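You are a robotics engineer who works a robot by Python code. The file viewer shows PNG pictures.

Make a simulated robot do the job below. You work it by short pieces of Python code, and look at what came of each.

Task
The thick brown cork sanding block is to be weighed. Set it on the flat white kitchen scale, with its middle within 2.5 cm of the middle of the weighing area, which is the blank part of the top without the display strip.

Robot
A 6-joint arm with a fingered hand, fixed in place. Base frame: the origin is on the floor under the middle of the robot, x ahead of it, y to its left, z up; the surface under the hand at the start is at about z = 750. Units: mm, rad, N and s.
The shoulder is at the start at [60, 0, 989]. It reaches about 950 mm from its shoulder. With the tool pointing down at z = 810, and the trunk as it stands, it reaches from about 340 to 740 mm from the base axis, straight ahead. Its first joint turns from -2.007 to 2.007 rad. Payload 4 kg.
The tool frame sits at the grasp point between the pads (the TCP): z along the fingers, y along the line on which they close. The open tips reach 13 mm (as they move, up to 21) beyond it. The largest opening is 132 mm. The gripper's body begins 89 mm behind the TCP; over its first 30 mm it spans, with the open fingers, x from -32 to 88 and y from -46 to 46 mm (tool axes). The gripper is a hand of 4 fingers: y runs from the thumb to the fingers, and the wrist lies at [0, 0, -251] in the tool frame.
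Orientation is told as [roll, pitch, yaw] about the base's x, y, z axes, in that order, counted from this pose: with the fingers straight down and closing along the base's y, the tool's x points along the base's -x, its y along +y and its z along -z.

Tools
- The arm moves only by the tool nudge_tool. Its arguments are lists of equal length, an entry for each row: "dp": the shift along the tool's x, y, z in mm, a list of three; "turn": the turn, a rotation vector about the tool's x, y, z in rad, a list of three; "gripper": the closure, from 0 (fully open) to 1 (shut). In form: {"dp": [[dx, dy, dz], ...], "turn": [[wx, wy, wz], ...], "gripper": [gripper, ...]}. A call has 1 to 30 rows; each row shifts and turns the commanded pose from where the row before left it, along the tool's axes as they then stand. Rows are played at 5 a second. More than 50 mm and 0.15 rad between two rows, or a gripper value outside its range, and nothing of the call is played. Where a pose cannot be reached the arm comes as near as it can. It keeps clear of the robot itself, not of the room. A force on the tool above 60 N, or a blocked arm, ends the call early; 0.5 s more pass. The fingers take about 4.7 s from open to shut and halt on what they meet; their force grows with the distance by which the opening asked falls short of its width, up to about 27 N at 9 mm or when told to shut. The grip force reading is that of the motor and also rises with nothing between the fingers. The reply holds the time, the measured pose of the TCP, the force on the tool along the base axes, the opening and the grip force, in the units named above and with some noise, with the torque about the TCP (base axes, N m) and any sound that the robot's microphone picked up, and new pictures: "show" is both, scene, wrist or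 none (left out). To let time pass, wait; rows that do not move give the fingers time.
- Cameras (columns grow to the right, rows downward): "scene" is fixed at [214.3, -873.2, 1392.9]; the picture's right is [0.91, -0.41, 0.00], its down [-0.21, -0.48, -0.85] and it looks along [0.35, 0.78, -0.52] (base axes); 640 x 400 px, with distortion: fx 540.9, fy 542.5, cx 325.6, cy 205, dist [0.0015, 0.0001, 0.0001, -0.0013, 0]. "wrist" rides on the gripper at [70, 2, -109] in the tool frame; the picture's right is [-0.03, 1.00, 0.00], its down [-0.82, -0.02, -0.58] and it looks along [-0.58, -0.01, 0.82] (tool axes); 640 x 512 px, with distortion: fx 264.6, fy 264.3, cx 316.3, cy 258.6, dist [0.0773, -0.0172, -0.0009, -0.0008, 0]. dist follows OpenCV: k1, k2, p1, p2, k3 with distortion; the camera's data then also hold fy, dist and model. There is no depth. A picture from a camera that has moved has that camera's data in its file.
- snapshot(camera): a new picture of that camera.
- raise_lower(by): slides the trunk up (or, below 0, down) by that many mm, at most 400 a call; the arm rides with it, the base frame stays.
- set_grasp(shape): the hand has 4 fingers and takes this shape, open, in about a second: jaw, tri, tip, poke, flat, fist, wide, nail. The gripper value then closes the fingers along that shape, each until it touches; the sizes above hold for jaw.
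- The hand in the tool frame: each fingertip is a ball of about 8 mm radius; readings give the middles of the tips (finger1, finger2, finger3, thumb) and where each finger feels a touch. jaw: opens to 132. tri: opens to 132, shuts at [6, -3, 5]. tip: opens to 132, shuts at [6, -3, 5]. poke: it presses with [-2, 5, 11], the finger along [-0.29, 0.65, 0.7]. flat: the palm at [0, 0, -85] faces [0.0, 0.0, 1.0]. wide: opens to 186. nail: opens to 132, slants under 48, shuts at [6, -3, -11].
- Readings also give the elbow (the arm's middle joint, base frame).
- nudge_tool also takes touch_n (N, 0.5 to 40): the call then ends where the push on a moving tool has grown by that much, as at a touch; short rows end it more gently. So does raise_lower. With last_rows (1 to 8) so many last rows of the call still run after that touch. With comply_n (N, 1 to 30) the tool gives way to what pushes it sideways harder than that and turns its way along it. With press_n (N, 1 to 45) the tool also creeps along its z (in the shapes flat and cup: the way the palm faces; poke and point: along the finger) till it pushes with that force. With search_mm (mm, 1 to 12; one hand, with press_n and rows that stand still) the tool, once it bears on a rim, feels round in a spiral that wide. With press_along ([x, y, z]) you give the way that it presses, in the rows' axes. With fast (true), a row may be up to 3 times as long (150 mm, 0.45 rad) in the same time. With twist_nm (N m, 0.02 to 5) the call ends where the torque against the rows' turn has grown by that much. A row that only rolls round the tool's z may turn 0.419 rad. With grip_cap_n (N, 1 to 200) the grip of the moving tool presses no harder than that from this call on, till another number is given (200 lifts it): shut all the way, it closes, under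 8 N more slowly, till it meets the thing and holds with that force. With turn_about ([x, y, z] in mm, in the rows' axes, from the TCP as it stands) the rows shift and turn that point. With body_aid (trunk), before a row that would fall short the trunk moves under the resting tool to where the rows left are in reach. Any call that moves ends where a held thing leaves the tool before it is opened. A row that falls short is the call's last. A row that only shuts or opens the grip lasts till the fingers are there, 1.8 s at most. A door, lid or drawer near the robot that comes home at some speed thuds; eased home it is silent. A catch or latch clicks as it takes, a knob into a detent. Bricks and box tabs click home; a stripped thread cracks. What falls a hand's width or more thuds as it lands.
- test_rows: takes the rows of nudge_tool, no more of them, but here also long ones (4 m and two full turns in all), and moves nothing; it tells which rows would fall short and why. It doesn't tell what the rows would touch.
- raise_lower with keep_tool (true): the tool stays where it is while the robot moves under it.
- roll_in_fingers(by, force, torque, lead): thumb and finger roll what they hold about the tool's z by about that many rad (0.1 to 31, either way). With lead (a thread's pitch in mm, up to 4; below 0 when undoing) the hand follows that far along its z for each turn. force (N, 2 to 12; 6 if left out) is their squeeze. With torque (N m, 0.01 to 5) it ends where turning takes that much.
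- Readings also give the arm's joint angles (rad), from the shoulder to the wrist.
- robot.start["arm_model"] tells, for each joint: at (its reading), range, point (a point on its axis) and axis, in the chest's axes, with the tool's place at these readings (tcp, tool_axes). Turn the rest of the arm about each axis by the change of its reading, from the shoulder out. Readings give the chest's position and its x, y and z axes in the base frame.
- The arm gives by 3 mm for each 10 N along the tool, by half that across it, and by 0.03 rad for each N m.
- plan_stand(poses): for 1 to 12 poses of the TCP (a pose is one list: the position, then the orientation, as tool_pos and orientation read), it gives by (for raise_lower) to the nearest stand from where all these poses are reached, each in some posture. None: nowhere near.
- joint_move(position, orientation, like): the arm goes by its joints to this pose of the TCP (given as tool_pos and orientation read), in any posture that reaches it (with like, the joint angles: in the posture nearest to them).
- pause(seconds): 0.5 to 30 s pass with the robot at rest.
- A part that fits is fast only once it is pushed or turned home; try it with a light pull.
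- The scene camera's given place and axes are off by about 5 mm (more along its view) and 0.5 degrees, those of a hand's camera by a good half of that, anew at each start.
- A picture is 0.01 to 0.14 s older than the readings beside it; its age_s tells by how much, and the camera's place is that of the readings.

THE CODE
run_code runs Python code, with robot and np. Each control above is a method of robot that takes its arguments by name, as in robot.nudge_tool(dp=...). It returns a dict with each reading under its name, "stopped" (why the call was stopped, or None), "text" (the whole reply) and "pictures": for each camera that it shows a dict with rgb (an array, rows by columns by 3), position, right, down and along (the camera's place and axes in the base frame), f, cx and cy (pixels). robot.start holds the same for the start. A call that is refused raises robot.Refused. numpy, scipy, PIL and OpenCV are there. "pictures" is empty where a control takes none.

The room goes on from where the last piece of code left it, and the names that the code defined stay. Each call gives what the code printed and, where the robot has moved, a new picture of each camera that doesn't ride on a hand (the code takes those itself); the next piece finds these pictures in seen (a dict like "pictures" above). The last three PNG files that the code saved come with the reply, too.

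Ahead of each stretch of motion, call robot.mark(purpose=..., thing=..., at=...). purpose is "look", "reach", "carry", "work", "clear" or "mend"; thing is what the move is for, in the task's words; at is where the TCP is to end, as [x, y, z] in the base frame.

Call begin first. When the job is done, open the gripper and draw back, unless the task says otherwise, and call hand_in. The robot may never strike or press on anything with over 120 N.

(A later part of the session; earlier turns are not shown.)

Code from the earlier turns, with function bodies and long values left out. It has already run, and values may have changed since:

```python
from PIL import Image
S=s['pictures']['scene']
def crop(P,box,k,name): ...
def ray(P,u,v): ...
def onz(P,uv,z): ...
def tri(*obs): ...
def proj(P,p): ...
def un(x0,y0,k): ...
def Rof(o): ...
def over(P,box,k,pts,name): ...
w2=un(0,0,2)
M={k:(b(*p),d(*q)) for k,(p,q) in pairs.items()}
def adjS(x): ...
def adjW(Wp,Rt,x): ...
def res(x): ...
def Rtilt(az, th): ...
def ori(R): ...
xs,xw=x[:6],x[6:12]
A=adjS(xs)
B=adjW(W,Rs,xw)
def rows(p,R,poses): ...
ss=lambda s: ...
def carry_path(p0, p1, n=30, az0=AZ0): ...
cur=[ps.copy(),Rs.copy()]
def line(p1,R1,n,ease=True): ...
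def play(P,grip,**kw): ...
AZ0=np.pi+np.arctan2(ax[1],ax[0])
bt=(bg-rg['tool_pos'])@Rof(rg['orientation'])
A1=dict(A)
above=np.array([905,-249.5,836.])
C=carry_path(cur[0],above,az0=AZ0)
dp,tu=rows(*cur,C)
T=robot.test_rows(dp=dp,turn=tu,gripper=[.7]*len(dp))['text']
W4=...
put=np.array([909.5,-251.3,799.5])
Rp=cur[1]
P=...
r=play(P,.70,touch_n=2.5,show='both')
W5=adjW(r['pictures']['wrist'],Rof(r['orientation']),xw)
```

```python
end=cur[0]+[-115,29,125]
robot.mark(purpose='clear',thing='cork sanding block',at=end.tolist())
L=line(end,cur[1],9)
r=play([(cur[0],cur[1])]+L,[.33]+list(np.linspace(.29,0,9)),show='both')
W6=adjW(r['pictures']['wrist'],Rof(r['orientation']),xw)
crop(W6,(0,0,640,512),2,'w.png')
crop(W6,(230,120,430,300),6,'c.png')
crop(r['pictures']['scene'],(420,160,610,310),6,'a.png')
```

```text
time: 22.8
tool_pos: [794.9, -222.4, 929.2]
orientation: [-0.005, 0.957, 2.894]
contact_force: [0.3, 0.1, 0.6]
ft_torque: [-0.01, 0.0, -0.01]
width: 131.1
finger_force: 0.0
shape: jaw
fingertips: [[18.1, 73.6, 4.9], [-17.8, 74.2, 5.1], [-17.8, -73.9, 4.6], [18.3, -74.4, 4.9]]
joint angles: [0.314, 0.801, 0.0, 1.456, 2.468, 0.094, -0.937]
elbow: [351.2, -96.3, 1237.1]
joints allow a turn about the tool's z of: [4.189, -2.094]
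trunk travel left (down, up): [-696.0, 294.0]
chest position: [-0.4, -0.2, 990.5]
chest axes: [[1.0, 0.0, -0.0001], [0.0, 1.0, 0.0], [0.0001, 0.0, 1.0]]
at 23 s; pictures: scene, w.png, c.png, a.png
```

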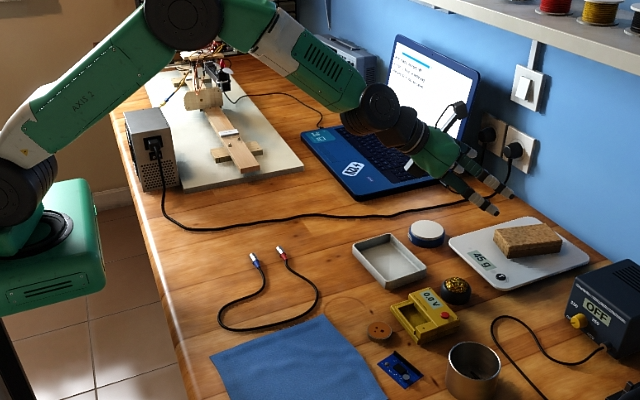

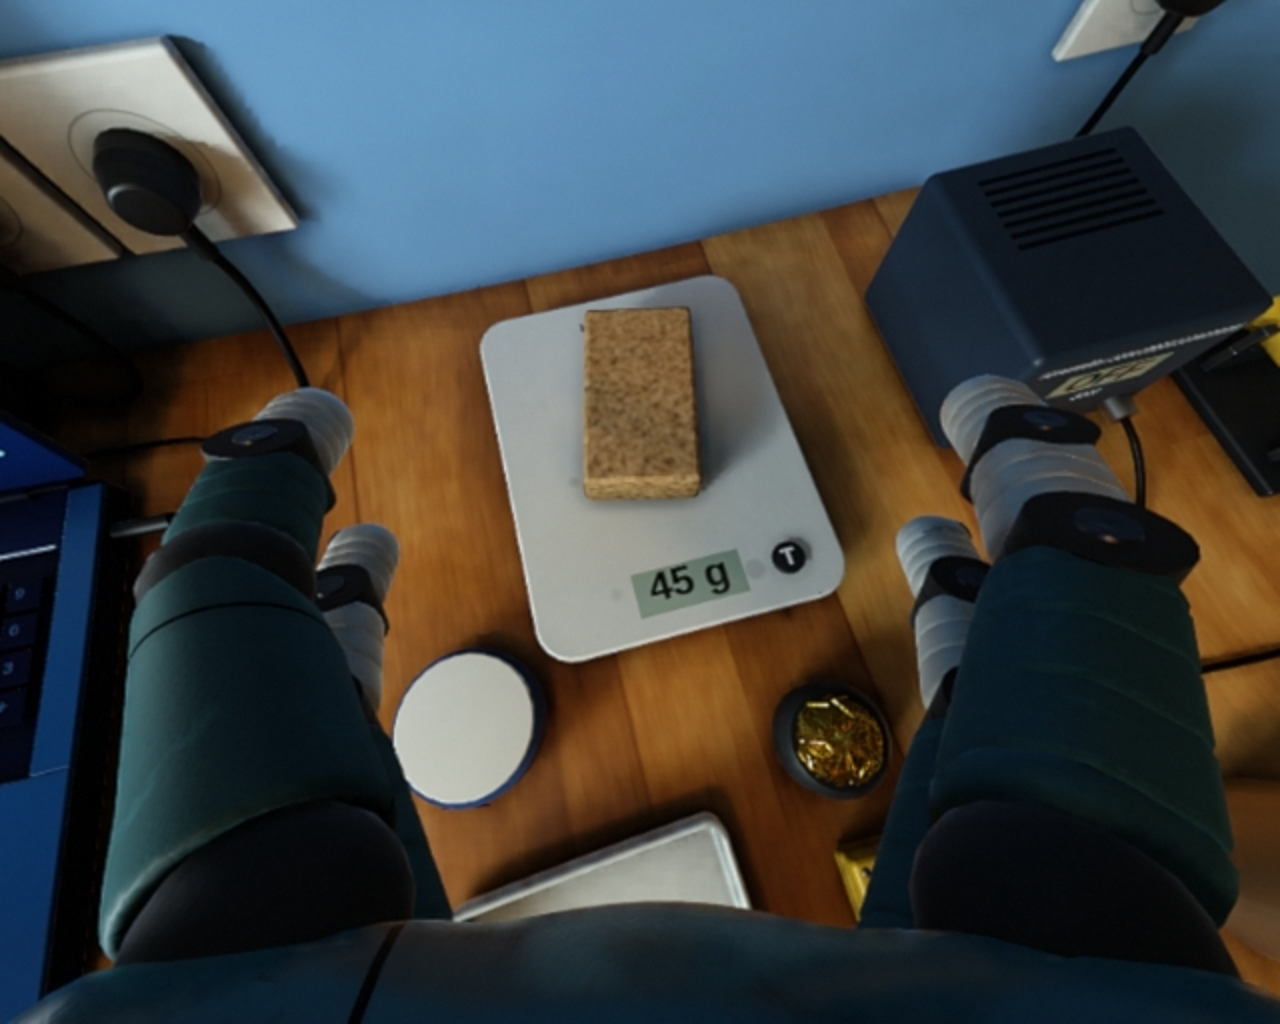

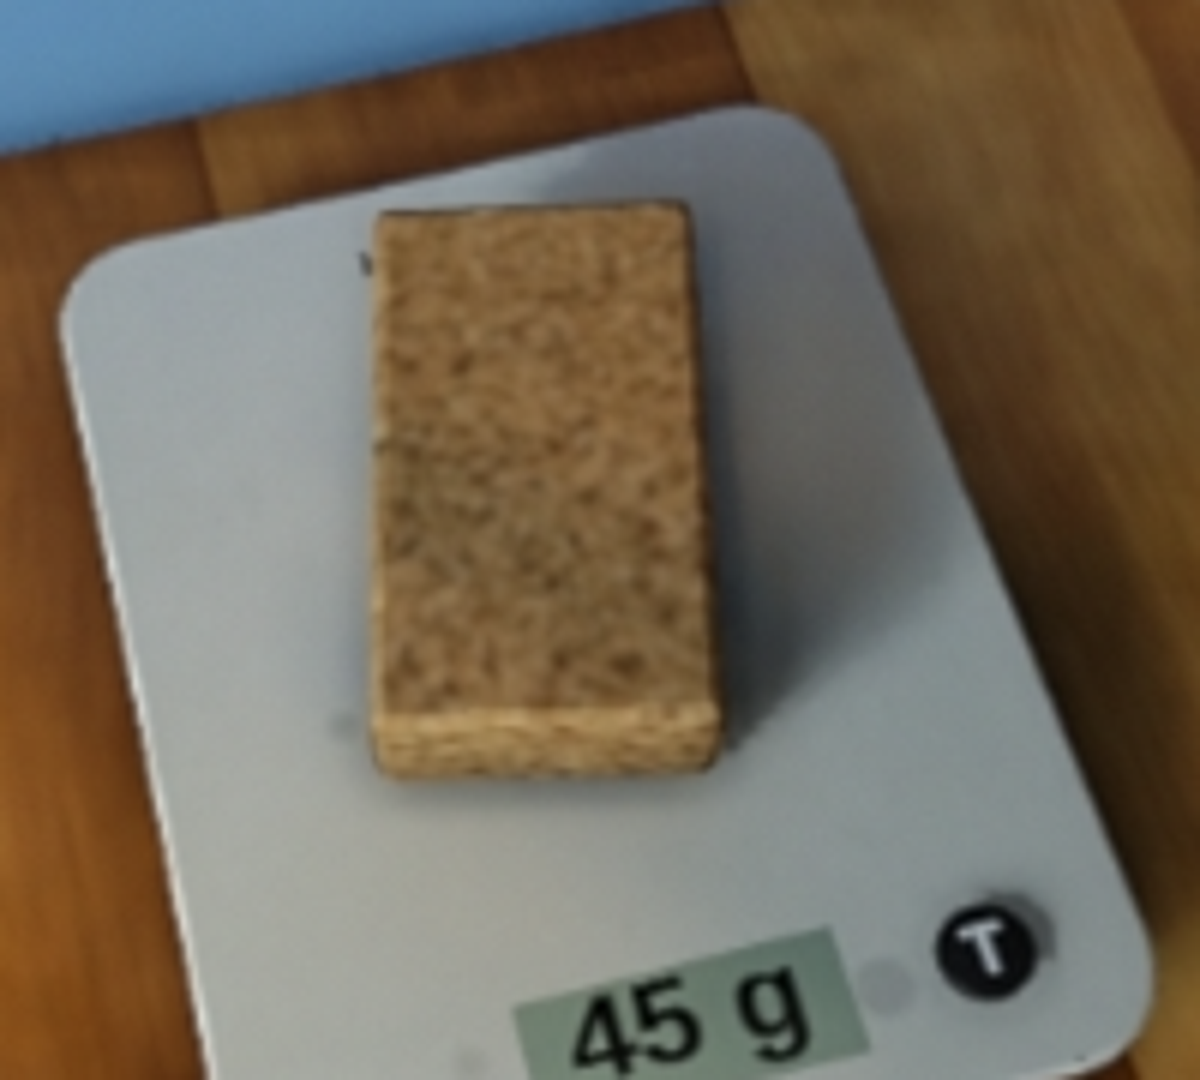

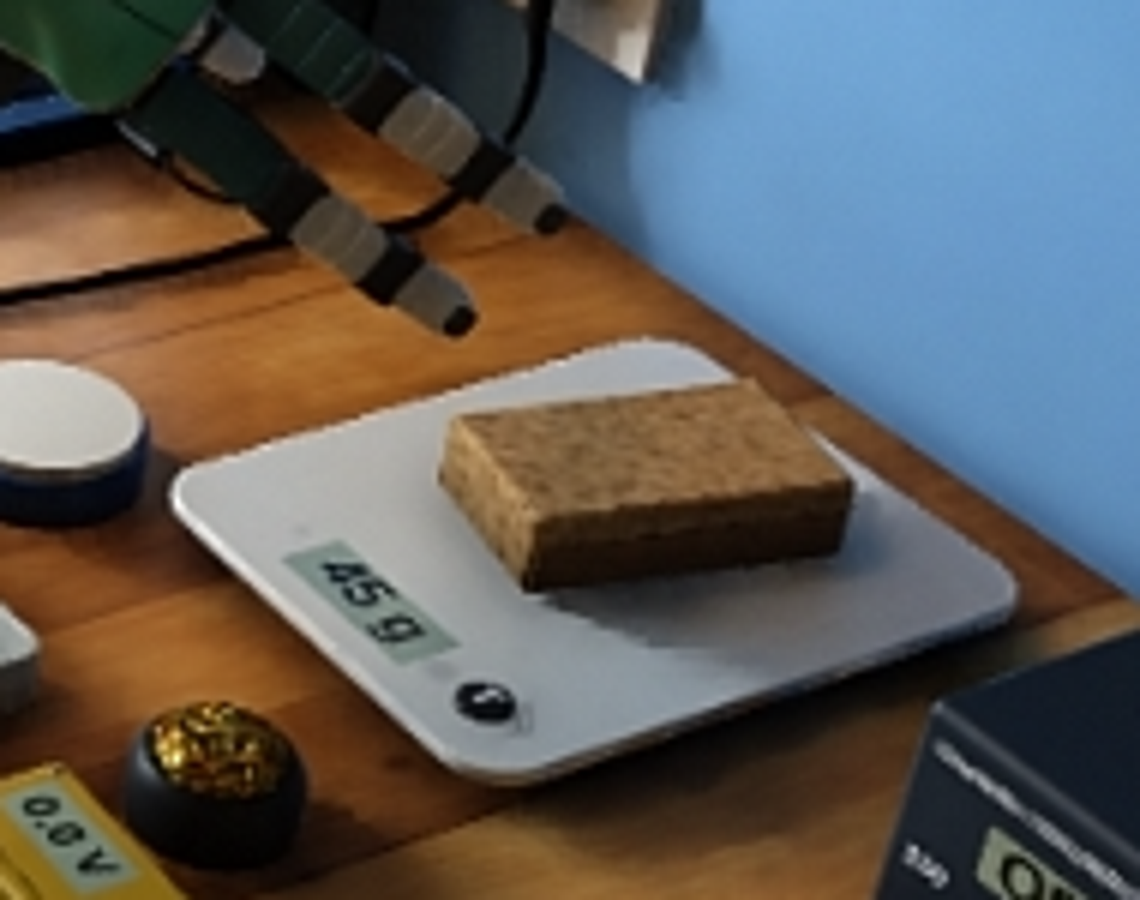

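```python
h=un(230,120,6)
bm=np.mean([onz(W6,h(*p),796) for p in [(375,210),(690,200),(724,705),(370,714)]],axis=0)
far=onz(W6,h(420,177),768)[0]; disp=onz(W6,h(672,966),768)[0]; yl=onz(W6,h(110,620),768)[1]; yr=onz(W6,h(975,500),768)[1]
mid=np.array([(far+disp+6)/2,(yl+yr)/2]); print(bm,far,disp,yl,yr,mid,np.linalg.norm(bm[:2]-mid))
D=np.abs(seen['scene']['rgb'].astype(int)-S['rgb']).max(2)
Image.fromarray(np.clip(D*3,0,255).astype(np.uint8)).resize((1280,800)).save('a.png')
```

```text
[ 910.705 -249.954  796.   ] 999.544293492925 816.3093350566205 -162.87602532189618 -334.3496624856825 [ 910.927 -248.613] 1.3598097257936332
at 23 s; pictures: a.png
```

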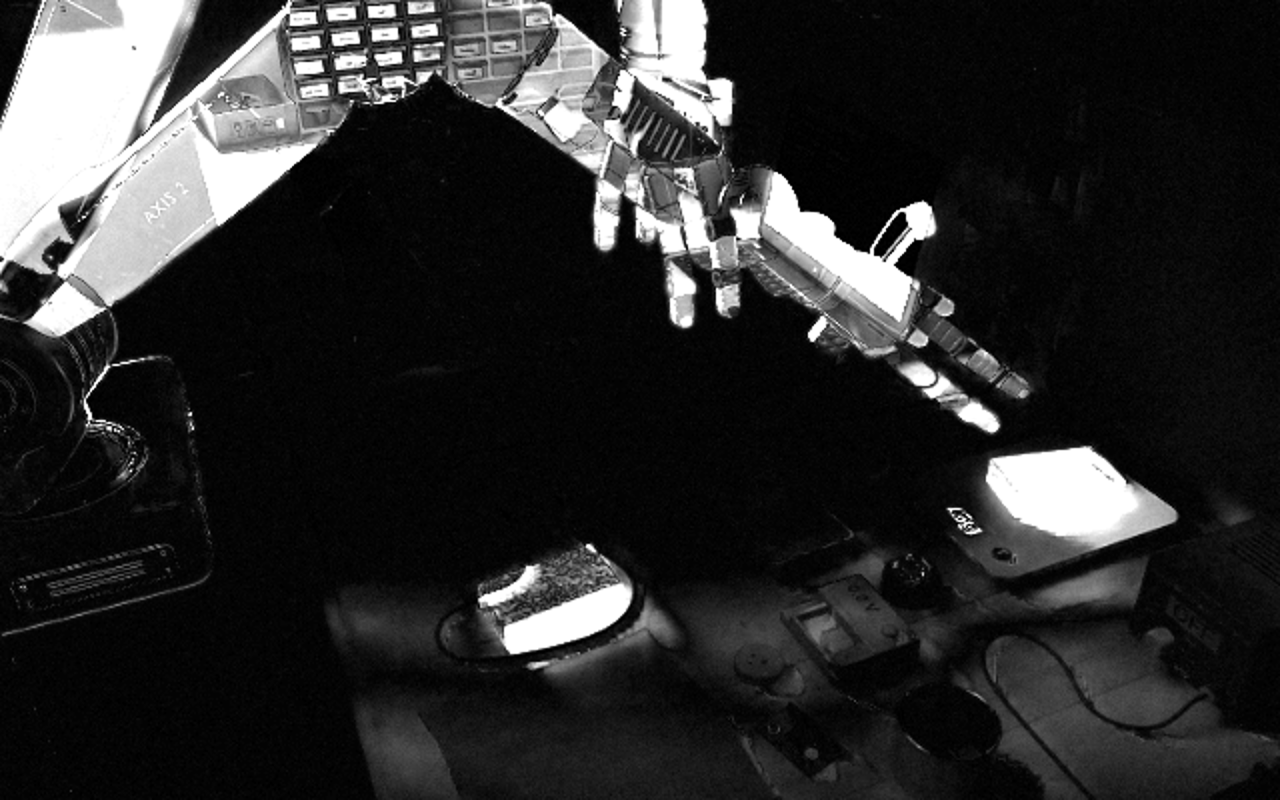

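Request:
hand_in()

```text
Handed in.
```

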